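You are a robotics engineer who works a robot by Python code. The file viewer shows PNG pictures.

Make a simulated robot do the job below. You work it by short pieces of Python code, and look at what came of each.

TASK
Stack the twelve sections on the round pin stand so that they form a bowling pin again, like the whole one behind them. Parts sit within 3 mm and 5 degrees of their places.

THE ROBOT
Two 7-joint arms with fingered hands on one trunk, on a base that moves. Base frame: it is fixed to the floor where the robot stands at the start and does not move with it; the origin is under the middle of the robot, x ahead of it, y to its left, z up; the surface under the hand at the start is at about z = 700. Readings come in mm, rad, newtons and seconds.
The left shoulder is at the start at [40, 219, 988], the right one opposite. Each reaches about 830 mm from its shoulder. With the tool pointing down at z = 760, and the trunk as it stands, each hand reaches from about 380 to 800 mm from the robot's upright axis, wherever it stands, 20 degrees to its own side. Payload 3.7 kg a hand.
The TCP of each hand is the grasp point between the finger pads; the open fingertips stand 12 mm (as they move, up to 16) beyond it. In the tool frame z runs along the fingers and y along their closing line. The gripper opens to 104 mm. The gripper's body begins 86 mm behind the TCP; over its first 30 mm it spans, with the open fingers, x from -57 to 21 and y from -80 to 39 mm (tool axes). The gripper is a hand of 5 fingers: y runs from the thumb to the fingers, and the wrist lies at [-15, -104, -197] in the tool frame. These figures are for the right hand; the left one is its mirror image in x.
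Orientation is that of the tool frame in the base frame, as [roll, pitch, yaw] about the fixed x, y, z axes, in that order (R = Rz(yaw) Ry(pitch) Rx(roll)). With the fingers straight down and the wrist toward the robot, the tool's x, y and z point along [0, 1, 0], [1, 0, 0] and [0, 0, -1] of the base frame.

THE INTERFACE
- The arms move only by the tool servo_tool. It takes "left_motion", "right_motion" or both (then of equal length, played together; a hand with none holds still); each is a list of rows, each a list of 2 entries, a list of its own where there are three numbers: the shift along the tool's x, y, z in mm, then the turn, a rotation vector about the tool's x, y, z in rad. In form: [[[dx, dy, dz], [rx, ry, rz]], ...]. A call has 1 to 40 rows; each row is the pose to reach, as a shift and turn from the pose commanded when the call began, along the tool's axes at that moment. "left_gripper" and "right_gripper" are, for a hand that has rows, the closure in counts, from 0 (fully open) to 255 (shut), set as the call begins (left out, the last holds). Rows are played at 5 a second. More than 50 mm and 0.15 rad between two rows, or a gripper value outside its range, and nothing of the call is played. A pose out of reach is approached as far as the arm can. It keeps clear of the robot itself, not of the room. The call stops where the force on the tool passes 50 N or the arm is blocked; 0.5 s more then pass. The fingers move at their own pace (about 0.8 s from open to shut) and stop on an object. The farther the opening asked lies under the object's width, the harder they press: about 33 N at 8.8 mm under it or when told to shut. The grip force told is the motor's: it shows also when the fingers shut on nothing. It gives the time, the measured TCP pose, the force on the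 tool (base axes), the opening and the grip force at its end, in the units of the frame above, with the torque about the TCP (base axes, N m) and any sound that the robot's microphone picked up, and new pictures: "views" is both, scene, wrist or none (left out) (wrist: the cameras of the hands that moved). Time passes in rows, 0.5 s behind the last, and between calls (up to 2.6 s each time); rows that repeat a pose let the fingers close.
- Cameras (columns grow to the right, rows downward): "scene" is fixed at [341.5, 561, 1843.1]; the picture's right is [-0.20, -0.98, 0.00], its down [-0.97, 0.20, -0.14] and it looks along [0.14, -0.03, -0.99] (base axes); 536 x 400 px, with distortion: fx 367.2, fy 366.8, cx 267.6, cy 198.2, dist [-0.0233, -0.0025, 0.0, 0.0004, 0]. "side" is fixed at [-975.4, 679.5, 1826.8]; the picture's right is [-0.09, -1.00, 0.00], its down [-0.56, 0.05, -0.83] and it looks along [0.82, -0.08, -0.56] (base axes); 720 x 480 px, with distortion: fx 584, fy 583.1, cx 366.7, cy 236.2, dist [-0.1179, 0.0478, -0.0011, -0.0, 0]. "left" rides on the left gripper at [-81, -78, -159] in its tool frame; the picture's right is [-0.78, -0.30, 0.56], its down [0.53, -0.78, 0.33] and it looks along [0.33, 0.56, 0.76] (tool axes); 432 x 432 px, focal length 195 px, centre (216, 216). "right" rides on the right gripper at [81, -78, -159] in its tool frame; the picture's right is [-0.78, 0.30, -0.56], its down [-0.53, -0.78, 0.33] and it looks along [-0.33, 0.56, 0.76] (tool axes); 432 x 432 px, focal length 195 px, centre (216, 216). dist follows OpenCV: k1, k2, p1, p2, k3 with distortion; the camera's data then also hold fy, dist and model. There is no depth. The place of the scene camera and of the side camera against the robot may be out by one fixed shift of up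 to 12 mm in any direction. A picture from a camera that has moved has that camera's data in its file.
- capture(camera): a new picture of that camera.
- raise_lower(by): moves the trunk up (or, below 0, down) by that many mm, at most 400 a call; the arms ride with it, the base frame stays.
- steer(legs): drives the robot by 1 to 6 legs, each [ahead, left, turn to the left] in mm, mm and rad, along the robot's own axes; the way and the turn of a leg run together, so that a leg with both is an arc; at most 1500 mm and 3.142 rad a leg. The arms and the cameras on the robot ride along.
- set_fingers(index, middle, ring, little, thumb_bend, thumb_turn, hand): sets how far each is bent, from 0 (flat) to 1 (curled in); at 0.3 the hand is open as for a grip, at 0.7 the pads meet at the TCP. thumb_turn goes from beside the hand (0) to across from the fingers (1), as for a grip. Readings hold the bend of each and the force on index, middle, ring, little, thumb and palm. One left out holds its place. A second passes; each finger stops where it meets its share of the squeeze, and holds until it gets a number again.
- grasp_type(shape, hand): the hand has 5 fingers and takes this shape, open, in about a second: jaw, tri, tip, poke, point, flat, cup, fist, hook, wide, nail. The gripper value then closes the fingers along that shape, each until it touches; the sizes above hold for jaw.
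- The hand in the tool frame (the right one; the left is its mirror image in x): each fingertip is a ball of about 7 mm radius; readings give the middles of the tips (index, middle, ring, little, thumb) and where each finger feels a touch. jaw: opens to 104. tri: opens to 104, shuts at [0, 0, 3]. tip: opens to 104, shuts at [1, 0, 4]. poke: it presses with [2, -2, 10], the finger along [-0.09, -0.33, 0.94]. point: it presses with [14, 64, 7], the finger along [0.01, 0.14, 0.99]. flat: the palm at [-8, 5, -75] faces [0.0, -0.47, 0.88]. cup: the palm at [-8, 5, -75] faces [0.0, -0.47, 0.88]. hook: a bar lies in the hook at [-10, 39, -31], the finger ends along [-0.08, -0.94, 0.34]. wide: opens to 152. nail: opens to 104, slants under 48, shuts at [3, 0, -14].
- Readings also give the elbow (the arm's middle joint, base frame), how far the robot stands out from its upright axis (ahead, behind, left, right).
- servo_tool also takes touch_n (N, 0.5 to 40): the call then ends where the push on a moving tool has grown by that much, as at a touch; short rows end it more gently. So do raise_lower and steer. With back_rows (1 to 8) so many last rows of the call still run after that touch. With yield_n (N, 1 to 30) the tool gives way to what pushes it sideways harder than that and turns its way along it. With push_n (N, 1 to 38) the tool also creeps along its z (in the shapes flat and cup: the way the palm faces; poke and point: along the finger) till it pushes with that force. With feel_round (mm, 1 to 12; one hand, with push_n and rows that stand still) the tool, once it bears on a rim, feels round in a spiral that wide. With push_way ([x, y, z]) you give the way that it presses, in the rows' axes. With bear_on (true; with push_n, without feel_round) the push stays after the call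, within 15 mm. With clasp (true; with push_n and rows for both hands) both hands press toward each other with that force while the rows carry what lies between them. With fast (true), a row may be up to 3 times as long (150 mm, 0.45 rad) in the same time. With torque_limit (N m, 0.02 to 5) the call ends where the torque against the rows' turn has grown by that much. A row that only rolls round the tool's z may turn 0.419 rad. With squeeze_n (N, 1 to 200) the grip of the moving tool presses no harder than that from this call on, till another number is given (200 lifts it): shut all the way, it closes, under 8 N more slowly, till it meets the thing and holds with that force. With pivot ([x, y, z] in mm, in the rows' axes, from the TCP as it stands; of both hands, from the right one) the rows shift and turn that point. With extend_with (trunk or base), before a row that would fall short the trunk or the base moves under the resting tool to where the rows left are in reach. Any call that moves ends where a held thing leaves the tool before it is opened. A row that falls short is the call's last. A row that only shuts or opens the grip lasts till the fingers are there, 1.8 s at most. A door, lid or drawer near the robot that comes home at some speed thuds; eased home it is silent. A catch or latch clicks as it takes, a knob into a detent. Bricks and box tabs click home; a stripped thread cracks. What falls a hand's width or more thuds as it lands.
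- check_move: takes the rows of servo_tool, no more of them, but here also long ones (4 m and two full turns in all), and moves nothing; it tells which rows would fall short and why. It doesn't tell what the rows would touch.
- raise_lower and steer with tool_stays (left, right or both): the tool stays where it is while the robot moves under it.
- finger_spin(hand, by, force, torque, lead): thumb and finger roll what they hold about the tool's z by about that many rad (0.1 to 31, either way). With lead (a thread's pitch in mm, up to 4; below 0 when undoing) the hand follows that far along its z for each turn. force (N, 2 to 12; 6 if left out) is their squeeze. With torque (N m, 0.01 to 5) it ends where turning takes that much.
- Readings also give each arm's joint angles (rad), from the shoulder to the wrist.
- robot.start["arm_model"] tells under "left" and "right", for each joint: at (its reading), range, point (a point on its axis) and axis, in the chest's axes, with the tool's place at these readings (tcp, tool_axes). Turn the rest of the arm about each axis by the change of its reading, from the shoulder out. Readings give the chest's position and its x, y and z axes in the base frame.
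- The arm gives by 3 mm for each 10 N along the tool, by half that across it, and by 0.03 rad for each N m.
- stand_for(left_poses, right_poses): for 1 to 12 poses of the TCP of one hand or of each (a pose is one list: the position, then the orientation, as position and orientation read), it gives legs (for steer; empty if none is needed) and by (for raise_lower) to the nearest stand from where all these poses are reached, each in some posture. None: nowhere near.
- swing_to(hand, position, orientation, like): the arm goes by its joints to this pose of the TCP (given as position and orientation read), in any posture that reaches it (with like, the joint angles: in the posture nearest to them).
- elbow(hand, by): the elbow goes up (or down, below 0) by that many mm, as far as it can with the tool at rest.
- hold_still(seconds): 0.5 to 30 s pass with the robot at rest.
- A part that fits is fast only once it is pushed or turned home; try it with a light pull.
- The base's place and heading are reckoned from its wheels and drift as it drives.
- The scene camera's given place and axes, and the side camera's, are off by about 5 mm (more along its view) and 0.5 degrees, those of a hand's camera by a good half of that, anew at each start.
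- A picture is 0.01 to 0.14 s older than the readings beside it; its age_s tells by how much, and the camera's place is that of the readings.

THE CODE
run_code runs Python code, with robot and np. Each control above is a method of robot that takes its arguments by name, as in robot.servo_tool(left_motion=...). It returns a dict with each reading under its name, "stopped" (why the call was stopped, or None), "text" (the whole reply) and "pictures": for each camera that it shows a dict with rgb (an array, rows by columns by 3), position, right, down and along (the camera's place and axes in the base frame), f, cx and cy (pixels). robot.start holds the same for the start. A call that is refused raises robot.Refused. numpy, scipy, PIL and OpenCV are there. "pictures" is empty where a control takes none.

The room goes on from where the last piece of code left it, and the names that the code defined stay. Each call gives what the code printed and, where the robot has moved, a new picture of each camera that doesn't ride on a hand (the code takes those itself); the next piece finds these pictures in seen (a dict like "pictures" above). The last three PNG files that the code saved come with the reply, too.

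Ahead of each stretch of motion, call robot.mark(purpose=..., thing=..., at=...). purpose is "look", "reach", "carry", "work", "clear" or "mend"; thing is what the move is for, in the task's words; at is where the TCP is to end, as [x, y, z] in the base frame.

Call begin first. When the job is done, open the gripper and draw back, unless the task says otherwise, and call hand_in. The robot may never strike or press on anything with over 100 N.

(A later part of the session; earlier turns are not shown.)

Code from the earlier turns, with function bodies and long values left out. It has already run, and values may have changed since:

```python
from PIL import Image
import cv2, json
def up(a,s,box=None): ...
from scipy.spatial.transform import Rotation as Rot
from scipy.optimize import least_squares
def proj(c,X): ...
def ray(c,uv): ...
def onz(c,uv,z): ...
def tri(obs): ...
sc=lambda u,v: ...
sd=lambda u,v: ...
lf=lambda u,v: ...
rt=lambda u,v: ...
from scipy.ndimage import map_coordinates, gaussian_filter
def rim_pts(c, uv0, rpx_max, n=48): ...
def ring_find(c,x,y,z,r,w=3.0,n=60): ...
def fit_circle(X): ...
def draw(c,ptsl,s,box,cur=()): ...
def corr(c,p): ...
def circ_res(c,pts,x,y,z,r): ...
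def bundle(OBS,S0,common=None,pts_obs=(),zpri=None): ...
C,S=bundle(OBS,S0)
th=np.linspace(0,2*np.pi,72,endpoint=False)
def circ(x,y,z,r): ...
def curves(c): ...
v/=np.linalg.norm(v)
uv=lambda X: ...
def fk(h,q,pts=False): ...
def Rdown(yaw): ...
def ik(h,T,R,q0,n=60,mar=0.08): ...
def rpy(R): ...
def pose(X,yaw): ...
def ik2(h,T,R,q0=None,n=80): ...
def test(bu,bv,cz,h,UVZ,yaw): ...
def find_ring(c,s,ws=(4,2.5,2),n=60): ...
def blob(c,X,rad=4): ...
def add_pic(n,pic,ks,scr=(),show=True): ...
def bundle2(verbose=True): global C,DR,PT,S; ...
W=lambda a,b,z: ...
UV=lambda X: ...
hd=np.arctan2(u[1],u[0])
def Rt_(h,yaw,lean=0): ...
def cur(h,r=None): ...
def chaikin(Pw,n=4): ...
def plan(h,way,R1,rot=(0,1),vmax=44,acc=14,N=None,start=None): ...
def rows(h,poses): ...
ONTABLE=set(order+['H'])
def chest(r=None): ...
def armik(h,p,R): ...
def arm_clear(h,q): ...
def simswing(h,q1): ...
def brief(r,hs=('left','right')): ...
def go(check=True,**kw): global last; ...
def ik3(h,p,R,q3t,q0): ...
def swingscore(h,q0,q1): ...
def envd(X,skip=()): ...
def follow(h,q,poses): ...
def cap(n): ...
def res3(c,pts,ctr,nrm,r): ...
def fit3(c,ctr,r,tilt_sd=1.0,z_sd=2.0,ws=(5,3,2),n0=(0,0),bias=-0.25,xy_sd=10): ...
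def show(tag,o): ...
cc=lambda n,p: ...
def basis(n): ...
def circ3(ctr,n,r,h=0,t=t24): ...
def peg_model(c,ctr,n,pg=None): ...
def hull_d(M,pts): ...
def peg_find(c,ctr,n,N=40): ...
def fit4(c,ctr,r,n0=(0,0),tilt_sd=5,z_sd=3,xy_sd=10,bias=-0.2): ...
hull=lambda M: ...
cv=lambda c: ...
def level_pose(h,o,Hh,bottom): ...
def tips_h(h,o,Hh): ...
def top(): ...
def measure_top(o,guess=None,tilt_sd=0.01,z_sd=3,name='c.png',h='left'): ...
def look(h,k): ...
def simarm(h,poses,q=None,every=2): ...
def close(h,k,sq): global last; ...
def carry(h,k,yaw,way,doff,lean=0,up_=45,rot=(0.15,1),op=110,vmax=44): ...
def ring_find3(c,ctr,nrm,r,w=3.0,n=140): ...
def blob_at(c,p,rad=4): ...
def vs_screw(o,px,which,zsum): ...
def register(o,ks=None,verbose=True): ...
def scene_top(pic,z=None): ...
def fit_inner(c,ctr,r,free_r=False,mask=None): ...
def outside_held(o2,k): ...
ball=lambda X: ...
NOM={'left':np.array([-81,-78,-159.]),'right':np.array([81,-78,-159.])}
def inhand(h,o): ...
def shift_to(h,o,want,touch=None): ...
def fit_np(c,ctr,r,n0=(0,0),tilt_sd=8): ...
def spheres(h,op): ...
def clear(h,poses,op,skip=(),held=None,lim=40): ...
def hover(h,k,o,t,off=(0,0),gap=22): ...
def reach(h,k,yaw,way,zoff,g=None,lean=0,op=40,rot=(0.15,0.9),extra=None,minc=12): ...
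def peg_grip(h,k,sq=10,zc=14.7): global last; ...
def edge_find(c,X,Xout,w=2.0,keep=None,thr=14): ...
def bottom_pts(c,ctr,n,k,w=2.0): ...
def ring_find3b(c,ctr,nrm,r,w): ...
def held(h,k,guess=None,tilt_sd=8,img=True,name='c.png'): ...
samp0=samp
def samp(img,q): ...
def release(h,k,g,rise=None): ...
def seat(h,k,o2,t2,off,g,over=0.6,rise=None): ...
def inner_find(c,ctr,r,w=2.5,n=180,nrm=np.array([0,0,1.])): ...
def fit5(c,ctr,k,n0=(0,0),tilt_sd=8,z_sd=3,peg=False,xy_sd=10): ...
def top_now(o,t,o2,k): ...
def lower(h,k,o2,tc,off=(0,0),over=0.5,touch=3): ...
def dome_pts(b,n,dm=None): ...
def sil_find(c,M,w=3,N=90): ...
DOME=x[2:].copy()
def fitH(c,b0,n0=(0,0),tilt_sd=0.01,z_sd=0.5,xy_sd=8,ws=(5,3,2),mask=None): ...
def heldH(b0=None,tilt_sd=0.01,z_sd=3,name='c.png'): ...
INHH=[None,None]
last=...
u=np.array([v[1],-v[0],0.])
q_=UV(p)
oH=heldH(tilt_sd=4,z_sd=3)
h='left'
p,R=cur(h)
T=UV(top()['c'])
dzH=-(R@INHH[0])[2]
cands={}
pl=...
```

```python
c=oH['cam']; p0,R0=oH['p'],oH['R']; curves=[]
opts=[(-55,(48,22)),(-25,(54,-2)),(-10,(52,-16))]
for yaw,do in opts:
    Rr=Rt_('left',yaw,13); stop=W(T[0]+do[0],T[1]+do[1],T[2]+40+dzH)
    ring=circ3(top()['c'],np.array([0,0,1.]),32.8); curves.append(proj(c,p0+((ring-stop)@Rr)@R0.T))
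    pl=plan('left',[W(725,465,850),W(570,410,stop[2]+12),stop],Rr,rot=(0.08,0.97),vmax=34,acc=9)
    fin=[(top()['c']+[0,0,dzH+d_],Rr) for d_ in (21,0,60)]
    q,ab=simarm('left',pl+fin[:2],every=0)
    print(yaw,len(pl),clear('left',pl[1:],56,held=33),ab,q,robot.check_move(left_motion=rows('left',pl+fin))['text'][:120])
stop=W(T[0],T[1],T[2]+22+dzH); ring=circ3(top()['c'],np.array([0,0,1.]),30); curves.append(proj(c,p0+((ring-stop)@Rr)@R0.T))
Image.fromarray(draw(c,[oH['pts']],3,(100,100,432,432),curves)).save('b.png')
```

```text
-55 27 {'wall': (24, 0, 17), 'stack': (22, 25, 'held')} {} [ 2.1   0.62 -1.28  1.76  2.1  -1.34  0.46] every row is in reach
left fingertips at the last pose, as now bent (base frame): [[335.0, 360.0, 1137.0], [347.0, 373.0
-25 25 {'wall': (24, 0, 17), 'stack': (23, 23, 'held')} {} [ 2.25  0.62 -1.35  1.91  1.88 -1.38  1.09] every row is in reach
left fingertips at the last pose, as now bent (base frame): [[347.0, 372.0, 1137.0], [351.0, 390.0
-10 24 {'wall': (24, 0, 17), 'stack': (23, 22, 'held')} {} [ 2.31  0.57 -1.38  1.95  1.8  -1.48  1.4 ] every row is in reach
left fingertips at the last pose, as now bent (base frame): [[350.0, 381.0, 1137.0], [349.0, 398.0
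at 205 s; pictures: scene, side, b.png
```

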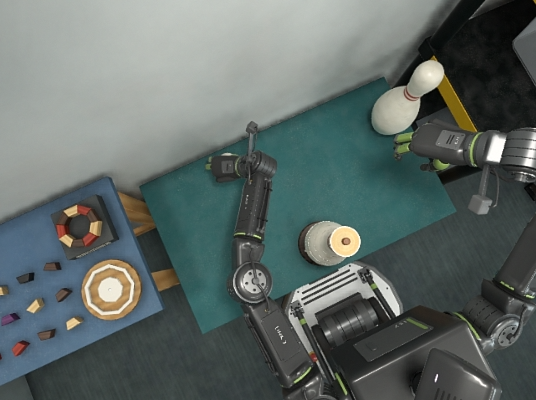

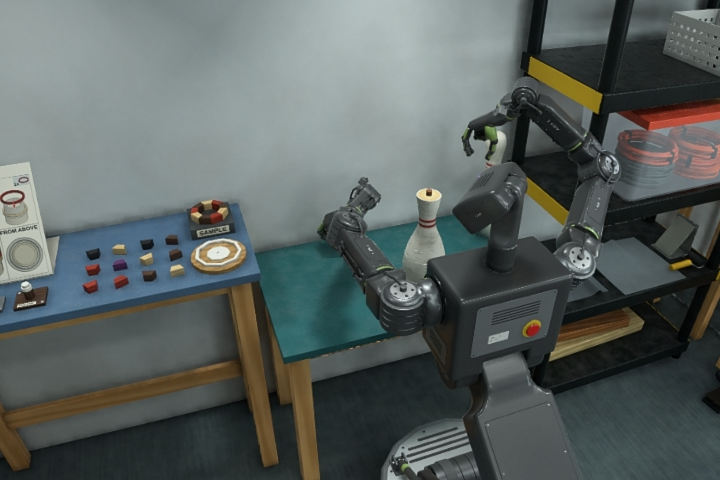

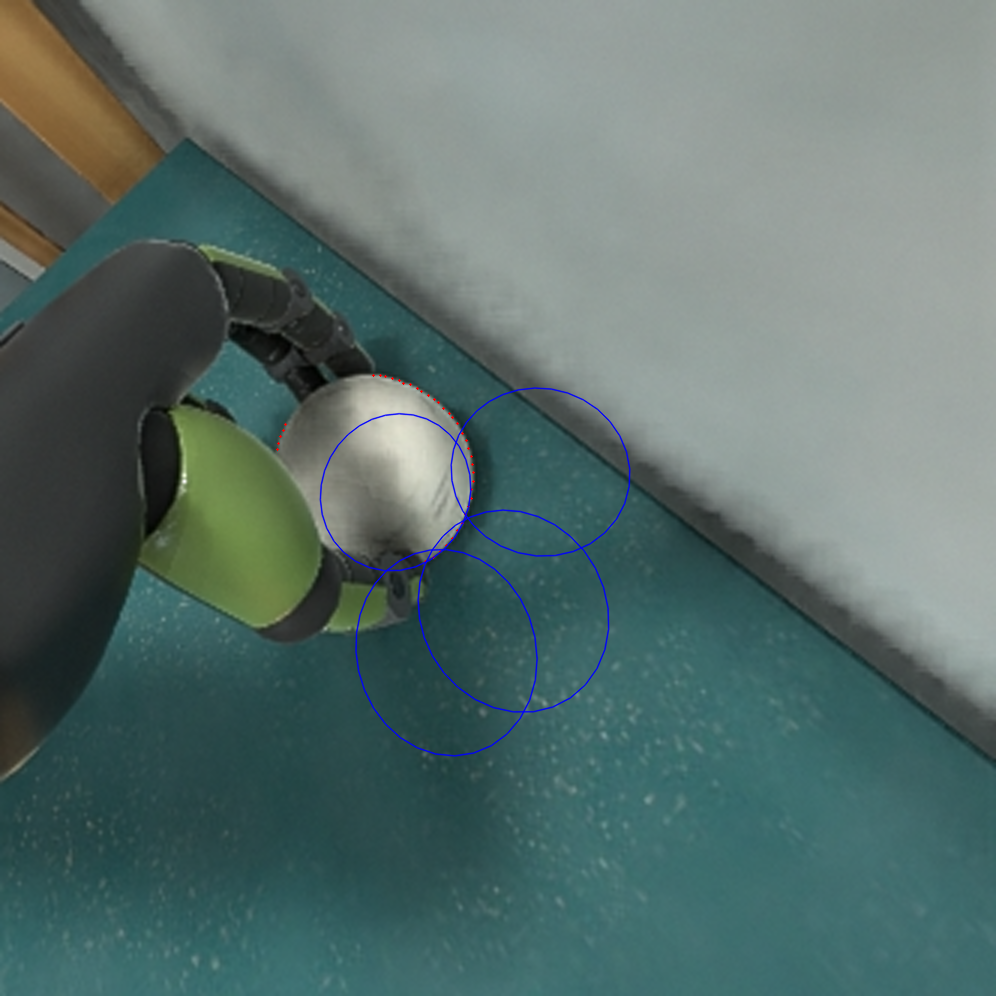

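```python
Rr=Rt_('left',-25,13); stop=W(T[0]+55,T[1]+1,T[2]+42+dzH)
pl=plan('left',[W(725,465,850),W(570,405,stop[2]+12),stop],Rr,rot=(0.08,0.97),vmax=34,acc=9)
print(len(pl),clear('left',pl[1:],56,held=33)); assert len(pl)<35
go(left=pl)
print(last['left_fingertips'],last['left_touch'])
oH=heldH(tilt_sd=1.5,z_sd=1.2,name='c.png')
oH['pp']=np.zeros((0,2))
t=measure_top(oH,h='left',name='b.png')
pr=cap('right'); Image.fromarray(up(pr['rgb'],2,(0,0,432,432))).save('a.png')
```

```text
25 {'wall': (24, 0, 17), 'stack': (26, 23, 'held')}
t 211.4 stopped None chest [-19.9, 286.7, 986.2]
left uvz [ 460.6  303.6 1120.7] F [1.0, -0.1, -0.2] M [0.0, 0.0, 0.03] open 54.3 gripF 9.2 [3.7, 4.4, 0.0, 0.0, 8.2, 0.1] 
   q [2.244, 0.522, -1.358, 1.616, 1.885, -1.445, 0.895] elb [ 311.  648. 1169.]
  > left joints allow a turn about the tool's z of: [1.92, -1.92]
[[-8.4, 31.7, 3.9], [9.5, 32.1, 3.4], [24.7, -4.6, -65.6], [37.0, -6.2, -71.1], [0.7, -38.2, 4.2]] [[-7.6, 26.9, 4.6], [8.3, 26.9, 4.1], None, None, [-0.7, -32.5, 4.5]]
H base [ 367.74  401.65 1102.41] tilt [-0.32  0.73] n 69 rms 0.11 sd [0.29 0.16 0.54 1.35 1.08]
   in hand [ 2.1  -3.08 17.73] base-axes offset [ -3.36  -1.34 -17.75]
top D ctr [ 318.33  390.42 1059.37] tilt [0. 0.] n 64 rms 0.22 sd [0.11 0.11 0.56 0.01 0.01]
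   peg 40 0.19 vs stored [-0.95  2.54 -1.22]
at 211 s; pictures: scene, side, c.png, b.png, a.png
```

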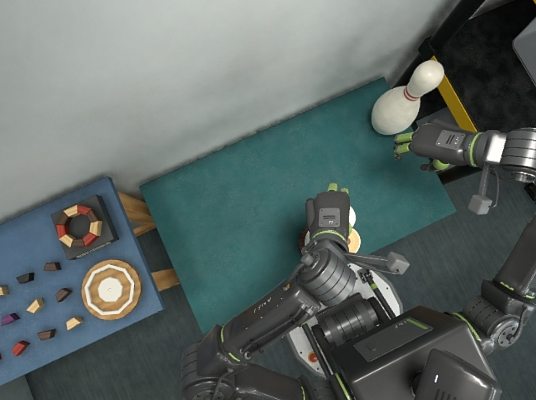

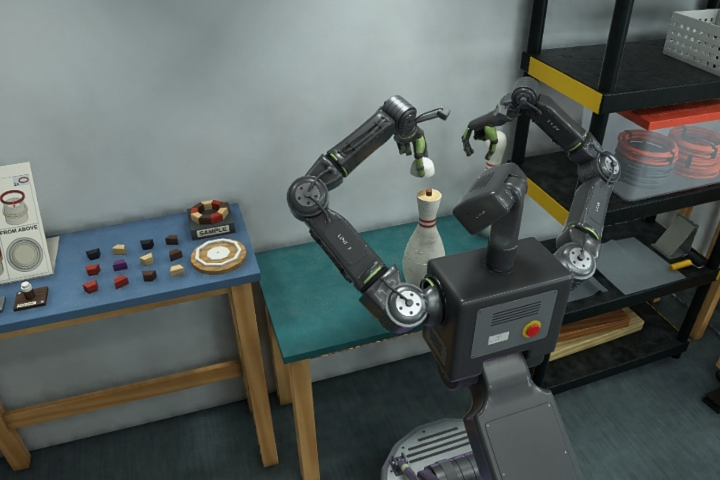

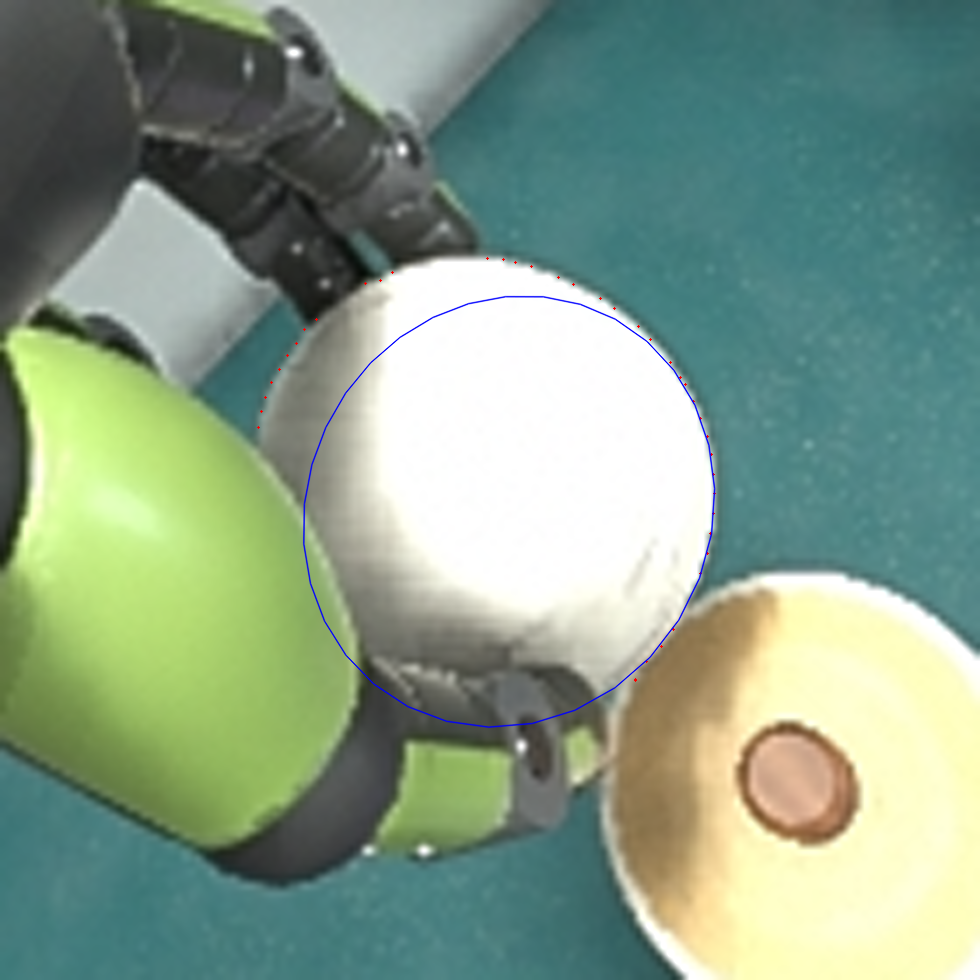

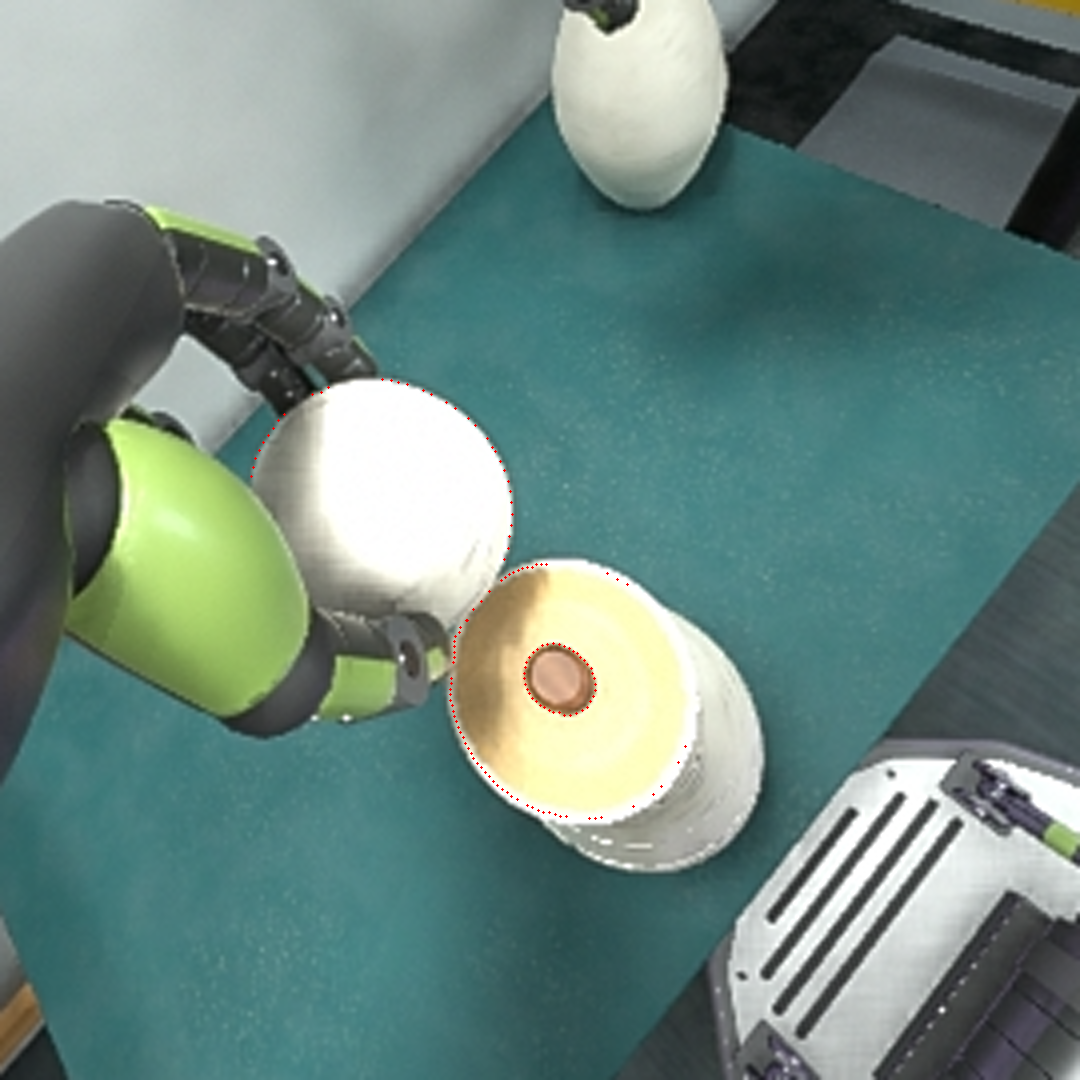

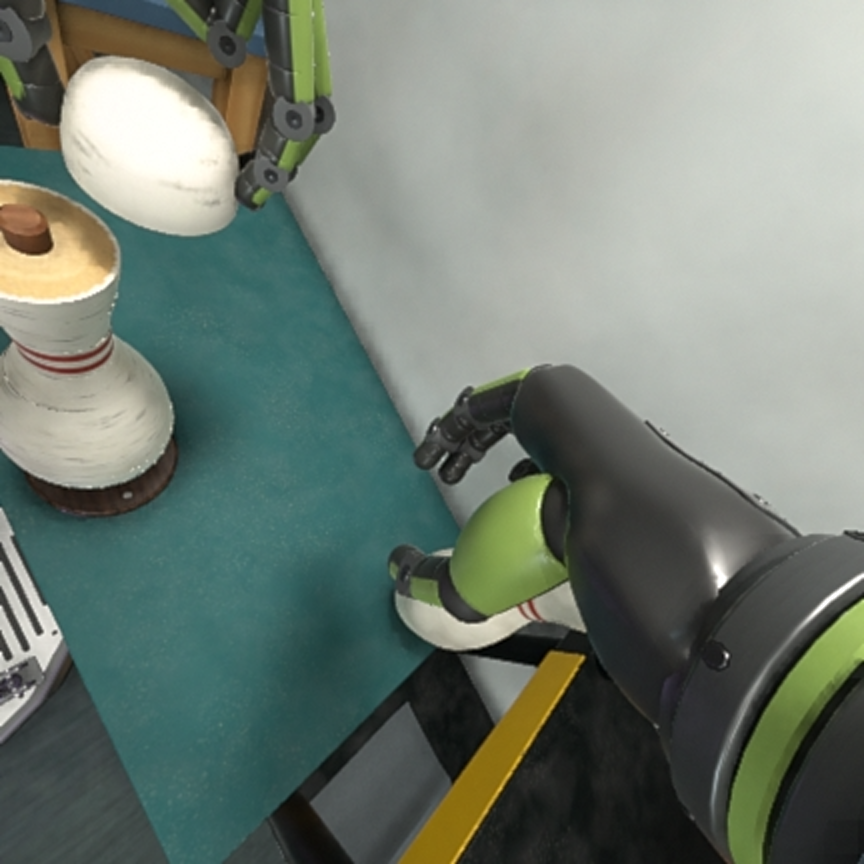

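```python
cr=cc('right',pr)
tr=fit4(cr,t['c'],S['D'][3],tilt_sd=0.01,z_sd=3); show('D right',tr)
hr=fitH(cr,oH['b']+tr['c']-t['c'],tilt_sd=4,z_sd=3,ws=(5,3,2))
print('right rel',hr['b']-tr['c'],'left rel',oH['b']-t['c'])
Image.fromarray(draw(cr,[hr['pts'],tr['pts'],tr['pp']],7,(0,15,150,165),[proj(cr,circ3(hr['b'],hr['n'],32.2))])).save('b.png')
# left picture: refit with outer white edge too
cl_=oH['cam']
for zs in (0.3,3):
    tt=fit4(cl_,np.r_[t['c'][:2],1060.6],S['D'][3],tilt_sd=0.01,z_sd=zs); print(zs,tt['c'],tt['rms'],tt['prms'])
```

```text
D right ctr [ 319.56  389.37 1059.8 ] tilt [-0. -0.] n 81 rms 0.18 sd [0.08 0.49 0.61 0.01 0.01]
H base [ 369.47  399.5  1101.68] tilt [0.61 2.32] n 97 rms 0.14 sd [0.11 0.37 0.3  0.51 0.74]
right rel [49.91 10.13 41.88] left rel [49.4  11.23 43.04]
0.3 [ 318.27  390.34 1059.89] 0.2340865114539634 0.1881511582468507
3 [ 318.33  390.42 1059.37] 0.22467465130547548 0.1896739328064361
at 211 s; pictures: b.png
```

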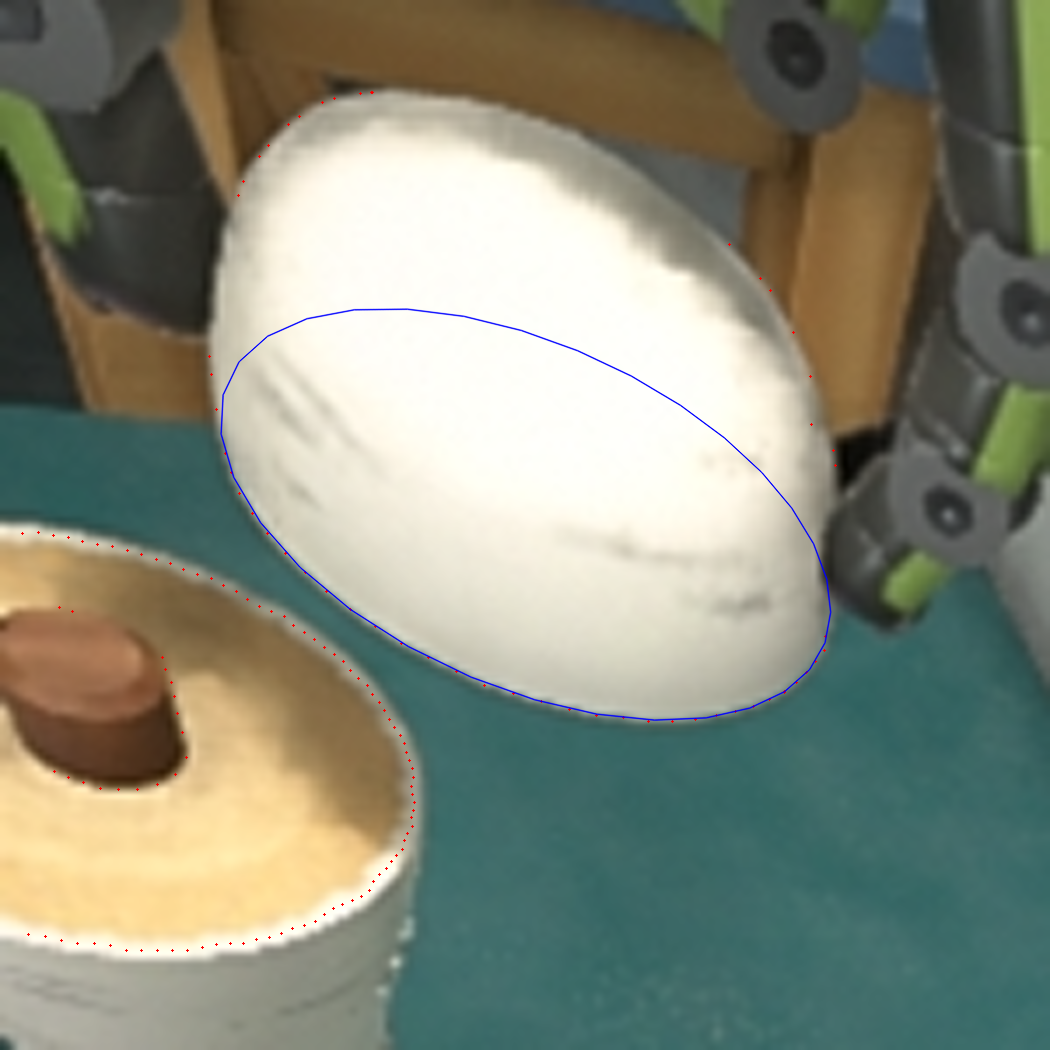

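```python
UP=np.array([0,0,1.])
def joint(views,rel0,tilt0=(0,0),tilt_sd=3):
    # views: (cam, cap silhouette pts, D ring pts, D peg pts, D centre guess, prior sd of D centre)
    N_=lambda y:np.r_[np.tan(np.radians(y)),1]/np.linalg.norm(np.r_[np.tan(np.radians(y)),1])
    def f(y):
        out=[2*(y[3:5]-np.array(tilt0))/tilt_sd]
        for i,(c_,hp,rp,pp,g,sd) in enumerate(views):
            D_=y[5+4*i:8+4*i]; e=y[8+4*i]
            out+=[(hull_d(proj(c_,dome_pts(D_+y[:3],N_(y[3:5]))),hp)-0.1-e)/0.25,[2*e/0.15],2*(D_-g)/np.array(sd)]
            if len(rp): out.append((res3(c_,rp,D_,UP,S['D'][3])+0.2)/0.2)
            if len(pp): out.append(hull_d(peg_model(c_,D_,UP),pp)/0.3)
        return np.concatenate(out)
    x=np.concatenate([rel0,tilt0]+[np.r_[w[4],0] for w in views])
    s=least_squares(f,x,loss='soft_l1'); s=least_squares(f,s.x,loss='cauchy',f_scale=2)
    print('rel',s.x[:3],'tilt',s.x[3:5],'rest',s.x[5:],'sd',2*np.sqrt(np.diag(np.linalg.pinv(s.jac.T@s.jac)))[:5])
    return s.x,N_(s.x[3:5])
xj,nj=joint([(cl_,oH['pts'],t['pts'],t['pp'],t['c'],[3,3,3]),(cr,hr['pts'],tr['pts'],tr['pp'],tr['c'],[3,3,3])],oH['b']-t['c'])
```

```text
rel [50.02 11.29 41.06] tilt [0.67 1.98] rest [ 318.32  390.4  1059.57    0.24  319.56  389.37 1059.79    0.27] sd [0.14 0.2  0.29 0.52 0.66]
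at 211 s; pictures: none, as the robot has not moved
```

```python
def moveH(p,R,rel,n,want,frac=1.0):
    # cap base sits at p+R@INHH[0]; shift it by want-rel and level it
    b=p+R@INHH[0]; ax=np.cross(n,UP); Q=Rot.from_rotvec(ax*frac).as_matrix()
    return b+(np.array(want)-rel)+Q@(p-b),Q@R
p,R=cur('left'); rel=np.array([49.8,11.25,41.5])
hv,Rv=moveH(p,R,rel,nj,[0,0,23],0.5)
pl=plan('left',[hv+[0,0,16],hv],Rv,vmax=24,acc=8); print(np.array([x[0] for x in pl]).round(1)); assert len(pl)<12
go(left=pl); print(last['left_fingertips'])
oH2=heldH(tilt_sd=1.5,z_sd=1.2,name=None); cl2=oH2['cam']
pr2=cap('right'); cr2=cc('right',pr2)
pc=proj(cl2,oH2['b'])[0].astype(int)
A_=draw(cl2,[oH2['pts']],7,(pc[0]-55,pc[1]-55,pc[0]+55,pc[1]+55),[proj(cl2,circ3(t['c'],UP,32.86))])
B_=draw(cr2,[tr['pts']],7,(0,50,110,160))
Image.fromarray(np.hstack([A_,B_])).save('b.png')
```

```text
[[ 366.9  401.6 1120.5]
 [ 356.8  399.2 1120. ]
 [ 340.6  395.5 1118.9]
 [ 324.8  391.8 1115.3]
 [ 321.   390.9 1106.3]
 [ 321.   390.9 1102.2]]
t 213.0 stopped None chest [-19.9, 286.8, 986.2]
left uvz [ 409.4  303.5 1102.1] F [0.2, -0.2, -0.9] M [0.0, 0.04, -0.03] open 54.1 gripF 8.4 [3.7, 4.4, 0.1, 0.0, 8.2, 0.0] 
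   q [2.269, 0.579, -1.323, 1.827, 1.897, -1.447, 1.054] elb [ 298.  664. 1167.]
  > left joints allow a turn about the tool's z of: [2.269, -2.094]
[[-8.4, 31.7, 3.9], [9.5, 32.1, 3.4], [24.7, -4.6, -65.6], [37.0, -6.2, -71.1], [0.7, -38.2, 4.2]]
H base [ 317.42  388.65 1081.71] tilt [-0.46 -0.17] n 65 rms 0.13 sd [0.27 0.16 0.52 1.41 1.06]
   in hand [ 2.03 -3.24 18.33] base-axes offset [ -3.46  -1.24 -18.36]
at 213 s; pictures: scene, side, b.png
```

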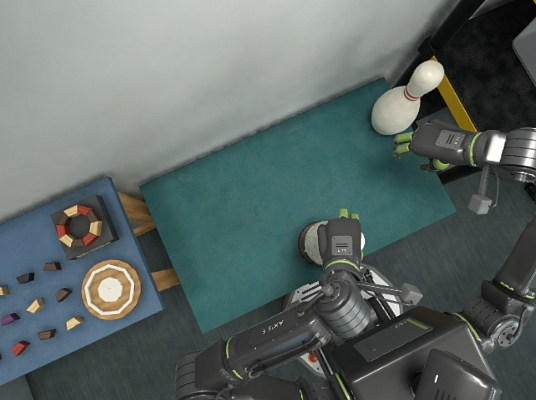

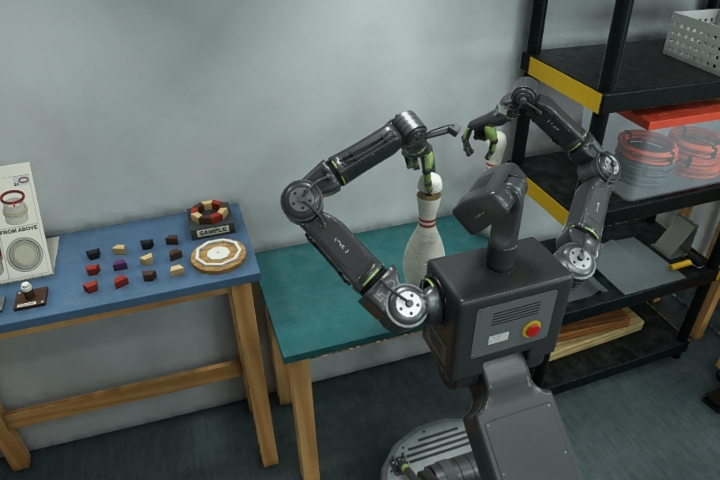

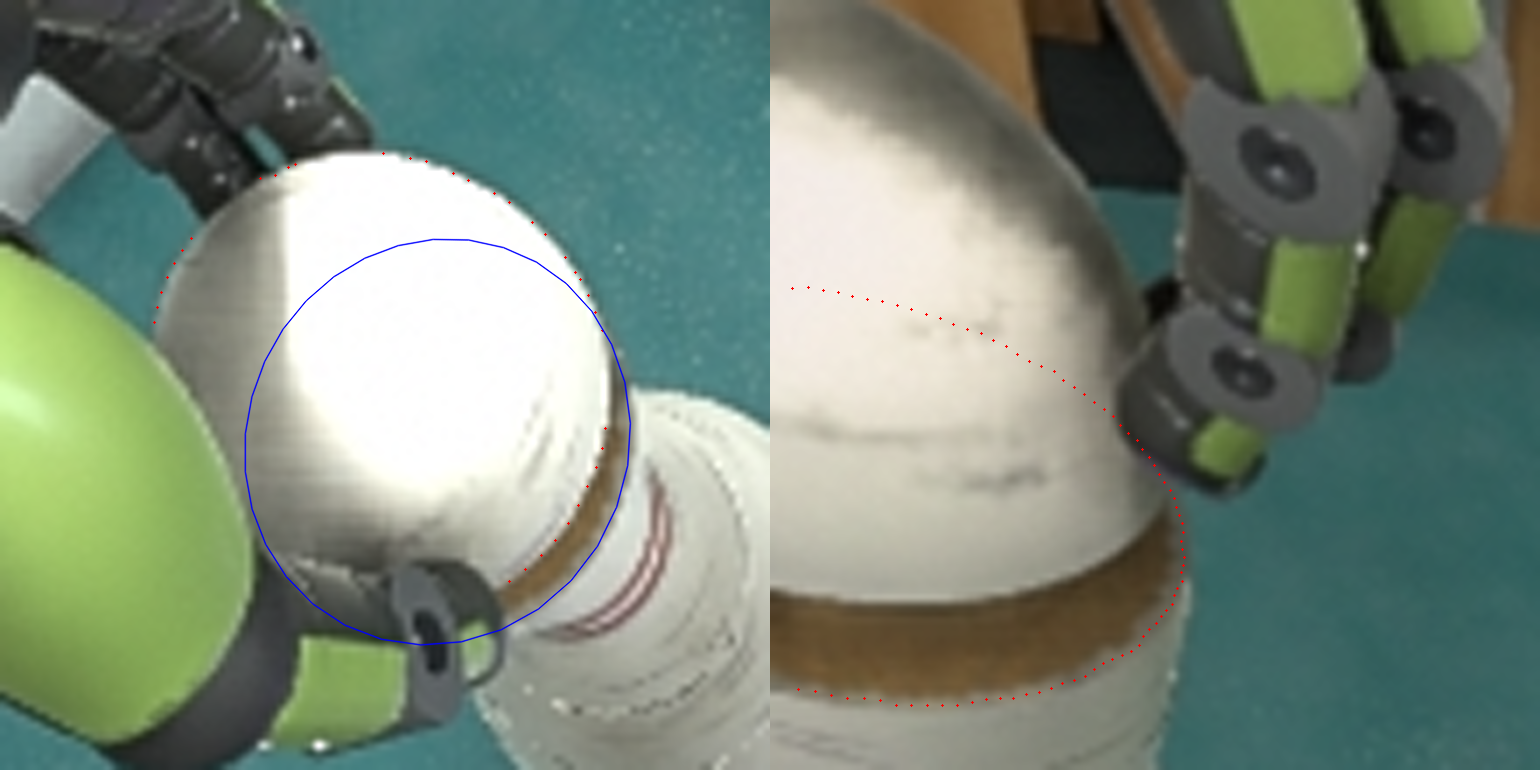

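```python
ri=S['D'][3]-1.75
def Dinner(c_,g,hb,hn):
    M=proj(c_,dome_pts(hb,hn)); f=fit_inner(c_,g,ri,False,lambda P:hull_d(M,P)>1.5)
    print('D tan edge',f['c'],len(f['pts']),round(f['rms'],2)); return f
# reference offsets of the tan-edge method in the previous (full-ring) pictures
f0=fit_inner(cr,tr['c'],ri,True); print('right prev inner',f0['c']-tr['c'],f0['r'],ri)
f0=fit_inner(cl_,t['c'],ri,True); print('left prev inner',f0['c']-t['c'],f0['r'],ri)
crs=dict(cr); crs['rgb']=cr2['rgb']
hr2=fitH(crs,tr['c']+[0,0,23],tilt0:=(0.3,1.0),tilt_sd=1.5,z_sd=2)
fr=Dinner(crs,tr['c'],hr2['b'],hr2['n']); print('right rel',hr2['b']-tr['c'],hr2['b']-fr['c'])
fl=Dinner(cl2,np.r_[oH2['b'][:2],oH2['b'][2]-23.5],oH2['b'],oH2['n']); print('left rel',oH2['b']-fl['c'])
# image shift of the static scene in the right camera
g1=cv2.cvtColor(cr['rgb'],cv2.COLOR_RGB2GRAY).astype(np.float32); g2=cv2.cvtColor(cr2['rgb'],cv2.COLOR_RGB2GRAY).astype(np.float32)
wm=np.eye(2,3,dtype=np.float32); cc_,wm=cv2.findTransformECC(g1[158:262,2:100],g2[158:262,2:100],wm,cv2.MOTION_TRANSLATION); print('shift',cc_,wm[:,2])
A_=draw(cl2,[oH2['pts'],fl['pts']],7,(pc[0]-55,pc[1]-55,pc[0]+55,pc[1]+55),[proj(cl2,circ3(fl['c'],UP,32.86))])
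B_=draw(crs,[hr2['pts'],fr['pts']],7,(0,50,110,160),[proj(crs,circ3(hr2['b'],hr2['n'],32.2))])
Image.fromarray(np.hstack([A_,B_])).save('b.png')
```

```text
right prev inner [-0.02  0.04  0.  ] 30.12082986667193 29.95942755758614
left prev inner [ 0.02 -0.18  0.  ] 30.151018233133087 29.95942755758614
H base [ 319.15  390.85 1077.85] tilt [0.04 1.28] n 26 rms 0.08 sd [0.43 1.46 1.36 1.32 1.52]
D tan edge [ 319.28  389.15 1059.8 ] 52 0.32
right rel [-0.41  1.48 18.06] [-0.13  1.7  18.06]
D tan edge [ 317.55  389.6  1058.21] 29 0.21
left rel [-0.13 -0.95 23.5 ]
shift 0.9860194059679054 [0.01 0.04]
at 213 s; pictures: b.png
```

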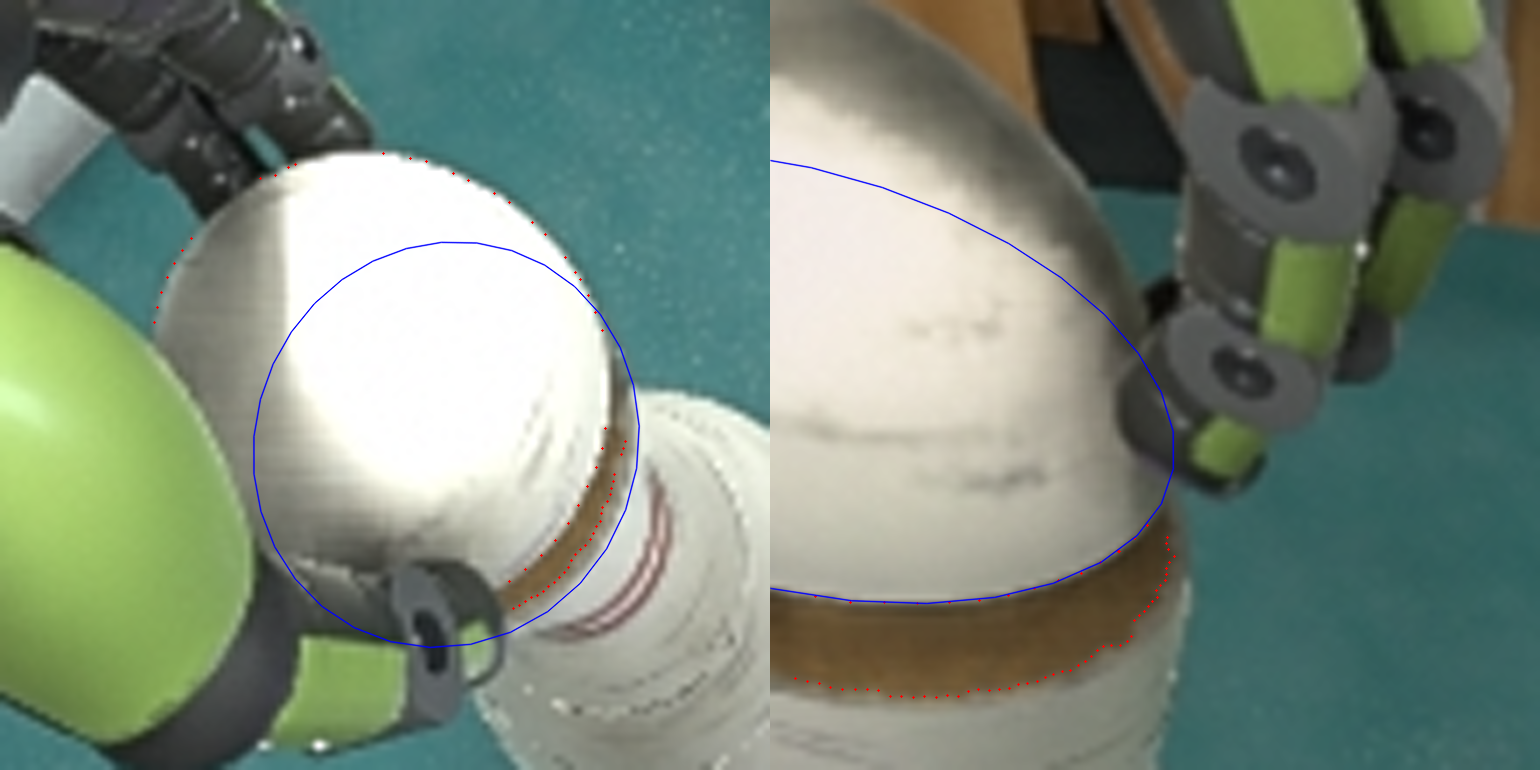

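```python
def sil_any(c,M,w=2,N=160,mincon=28):
    out=[]; tt=np.arange(-w-2,w+2.01,0.1)
    for a in np.linspace(0,2*np.pi,N,endpoint=False):
        dd=np.array([np.cos(a),np.sin(a)]); P=M[np.argmax(M@dd)]; Q=P+np.outer(tt,dd)
        if Q.min()<1 or Q[:,0].max()>c['rgb'].shape[1]-2: continue
        s=samp0(c['rgb'],Q); b=gaussian_filter(s[:,2].astype(float),2); g=-np.gradient(b); j=20+np.argmax(g[20:-20])
        if j<=20 or j>=len(tt)-21 or b[j-12]-b[j+12]<mincon: continue
        seg=b[j-12:j+13]-(b[j-12]+b[j+12])/2; ix=np.nonzero(seg[:-1]*seg[1:]<=0)[0]
        if len(ix): out.append(P+dd*(tt[j-12+ix[0]]+0.1*seg[ix[0]]/(seg[ix[0]]-seg[ix[0]+1]+1e-9)))
    return np.array(out).reshape(-1,2)
def dome_fine(b,n):
    Rr_,zc,hc=DOME; th2=np.linspace(0,2*np.pi,120,endpoint=False)
    return np.vstack([circ3(b,n,32.17,0,th2)]+[circ3(b,n,Rr_*np.cos(a),zc+hc*np.sin(a),th2) for a in np.linspace(0,1.5,30)])
bR=tr['c']+[0,-0.7,21]
ptsR=sil_any(crs,proj(crs,dome_fine(bR,hr2['n'])),2.5); ptsR=ptsR[~((ptsR[:,0]>48)&(ptsR[:,1]>88)&(ptsR[:,1]<122))]
ptsR1=sil_any(cr,proj(cr,dome_fine(hr['b'],hr['n'])),2)
N_=lambda y:np.r_[np.tan(np.radians(y)),1]/np.linalg.norm(np.r_[np.tan(np.radians(y)),1])
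dq=Rot.from_matrix(Rv@Rr.T)  # commanded levelling
def f(y,prior):
    rel2,tl,D2,rel1,eR,zb=y[:3],y[3:5],y[5:8],y[8:11],y[11],y[12]
    n1=N_(tl); n2=dq.apply(n1); DR=tr['c']
    def dome(b,n): return np.vstack([dome_pts(b,n),circ3(b,n,32.17,-zb,th)])
    out=[(hull_d(proj(crs,dome(DR+rel2,n2)),ptsR)-0.1-eR)/0.25,(hull_d(proj(cr,dome(DR+rel1,n1)),ptsR1)-0.1-eR)/0.25,
         (hull_d(proj(cl2,dome(D2+rel2,n2)),oH2['pts'])-0.1-y[13])/0.25,(hull_d(proj(cl_,dome(t['c']+rel1,n1)),oH['pts'])-0.1-y[13])/0.25,
         res3(cl2,fl['pts'],D2,UP,30.13)/0.3,2*(D2-t['c'])/2,2*tl/1.5,[2*eR/0.2,2*y[13]/0.2,2*zb/1.0],2*((rel2-rel1)-np.array([-49.8,-11.25,-18.5]))/prior]
    return np.concatenate(out)
for prior in (10,1.0):
    s=least_squares(f,np.r_[0,0,22,0,0,t['c'],50,11,41.5,0,0.1,0],loss='soft_l1',args=(prior,)); s=least_squares(f,s.x,loss='cauchy',f_scale=2,args=(prior,))
    print(prior,'rel2',s.x[:3],'tilt1',s.x[3:5],'D2',s.x[5:8],'rel1',s.x[8:11],s.x[11:],'sd',2*np.sqrt(np.diag(np.linalg.pinv(s.jac.T@s.jac)))[:5])
ps=cap('side'); cs=cc('side',ps); px=proj(cs,t['c']+[0,0,15])[0].astype(int)
Image.fromarray(np.hstack([draw(crs,[ptsR],7,(0,50,110,160)),draw(cs,[],14,(px[0]-27,px[1]-30,px[0]+28,px[1]+25),[proj(cs,circ3(t['c'],UP,32.86)),proj(cs,circ3(t['c']+s.x[:3],UP,32.2))])])).save('b.png')
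```

```text
10 rel2 [ 0.09 -0.76 22.03] tilt1 [0.4  1.33] D2 [ 317.75  389.54 1058.48] rel1 [50.07 11.31 41.26] [ 0.2  -0.01  0.21] sd [0.17 0.51 0.65 0.48 0.53]
1.0 rel2 [ 0.1  -0.78 22.07] tilt1 [0.41 1.32] D2 [ 317.75  389.56 1058.42] rel1 [50.07 11.31 41.26] [ 0.2  -0.01  0.22] sd [0.17 0.49 0.62 0.48 0.53]
at 213 s; pictures: b.png
```

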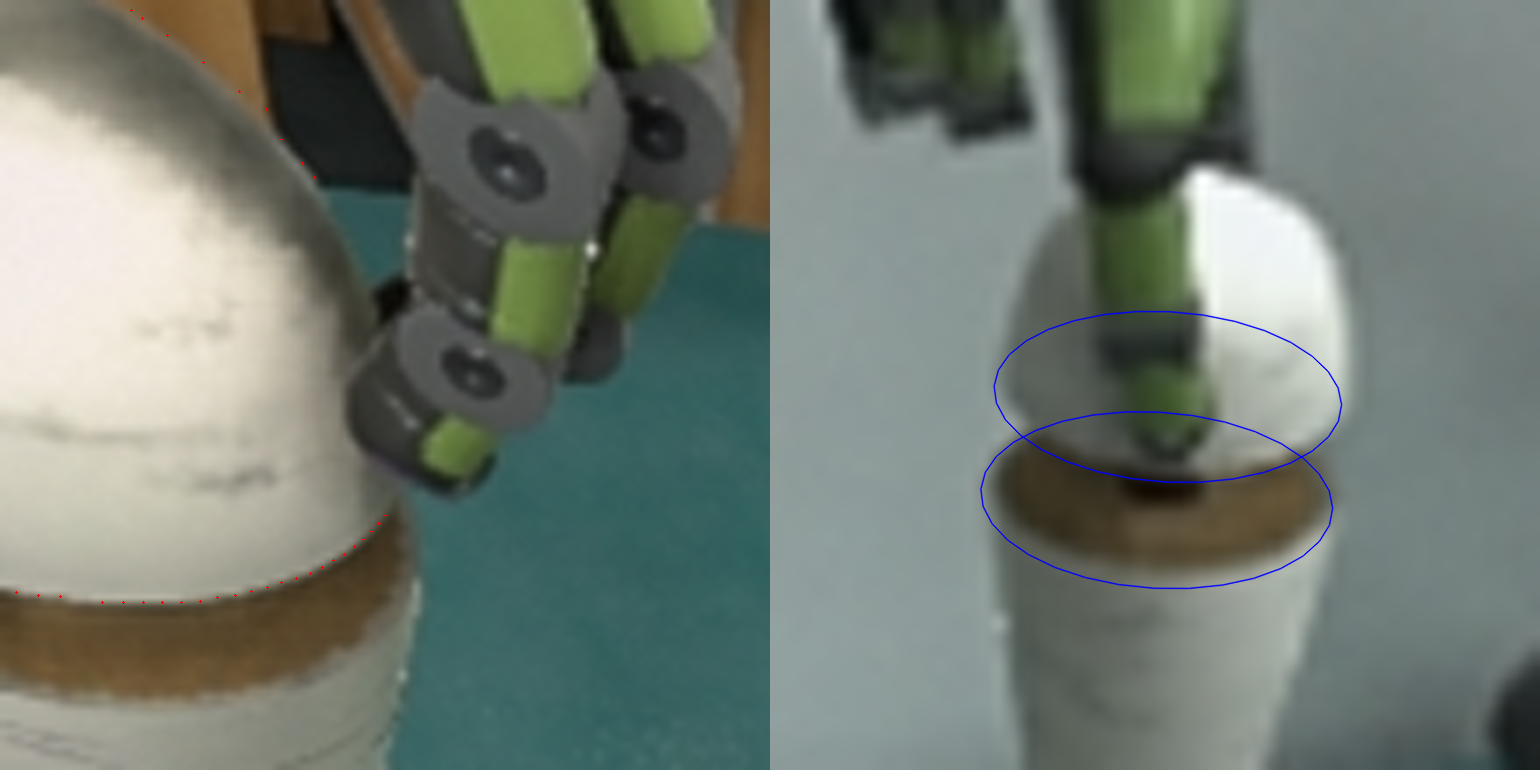

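```python
p,R=cur('left'); hv=p+[-0.1,0.7,0]; Dn=22.0
dzs=[1,3.5]+list(np.linspace(6.5,Dn-3.5,4))+[Dn-1.5,Dn]
z0=p[2]; go(left=[(hv-[0,0,d_],R) for d_ in dzs],touch_n=2.5); print('went',z0-last['left_position'][2],last['left_fingertips'])
oH3=heldH(tilt_sd=1.5,z_sd=1.2,name=None); cl3=oH3['cam']; pr3=cap('right'); ps=cap('side')
Image.fromarray(np.hstack([up(pr3['rgb'],7,(0,50,110,160)),up(ps['rgb'],14,(px[0]-27,px[1]-30,px[0]+28,px[1]+25))])).save('b.png')
Image.fromarray(up(cl3['rgb'],7,(pc[0]-55,pc[1]-55,pc[0]+55,pc[1]+55))).save('c.png')
```

```text
t 215.2 stopped None chest [-18.9, 286.3, 987.7]
left uvz [ 411.2  304.5 1080.6] F [-0.9, -0.6, -0.2] M [-0.01, -0.04, 0.01] open 54.1 gripF 8.8 [3.9, 4.4, 0.0, 0.0, 8.2, 0.0] 
   q [2.246, 0.609, -1.351, 1.902, 1.869, -1.4, 1.082] elb [ 301.  671. 1161.]
  > left joints allow a turn about the tool's z of: [2.443, -2.094]
went 21.5 [[-8.4, 31.7, 3.9], [9.5, 32.1, 3.4], [24.7, -4.6, -65.6], [37.0, -6.2, -71.1], [0.7, -38.2, 4.2]]
H base [ 315.27  389.96 1064.02] tilt [4.52 0.14] n 50 rms 0.15 sd [0.88 0.2  1.62 3.53 1.4 ]
   in hand [ 1.29 -5.54 17.03] base-axes offset [ -5.8   -1.23 -16.95]
at 215 s; pictures: scene, side, b.png, c.png
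```

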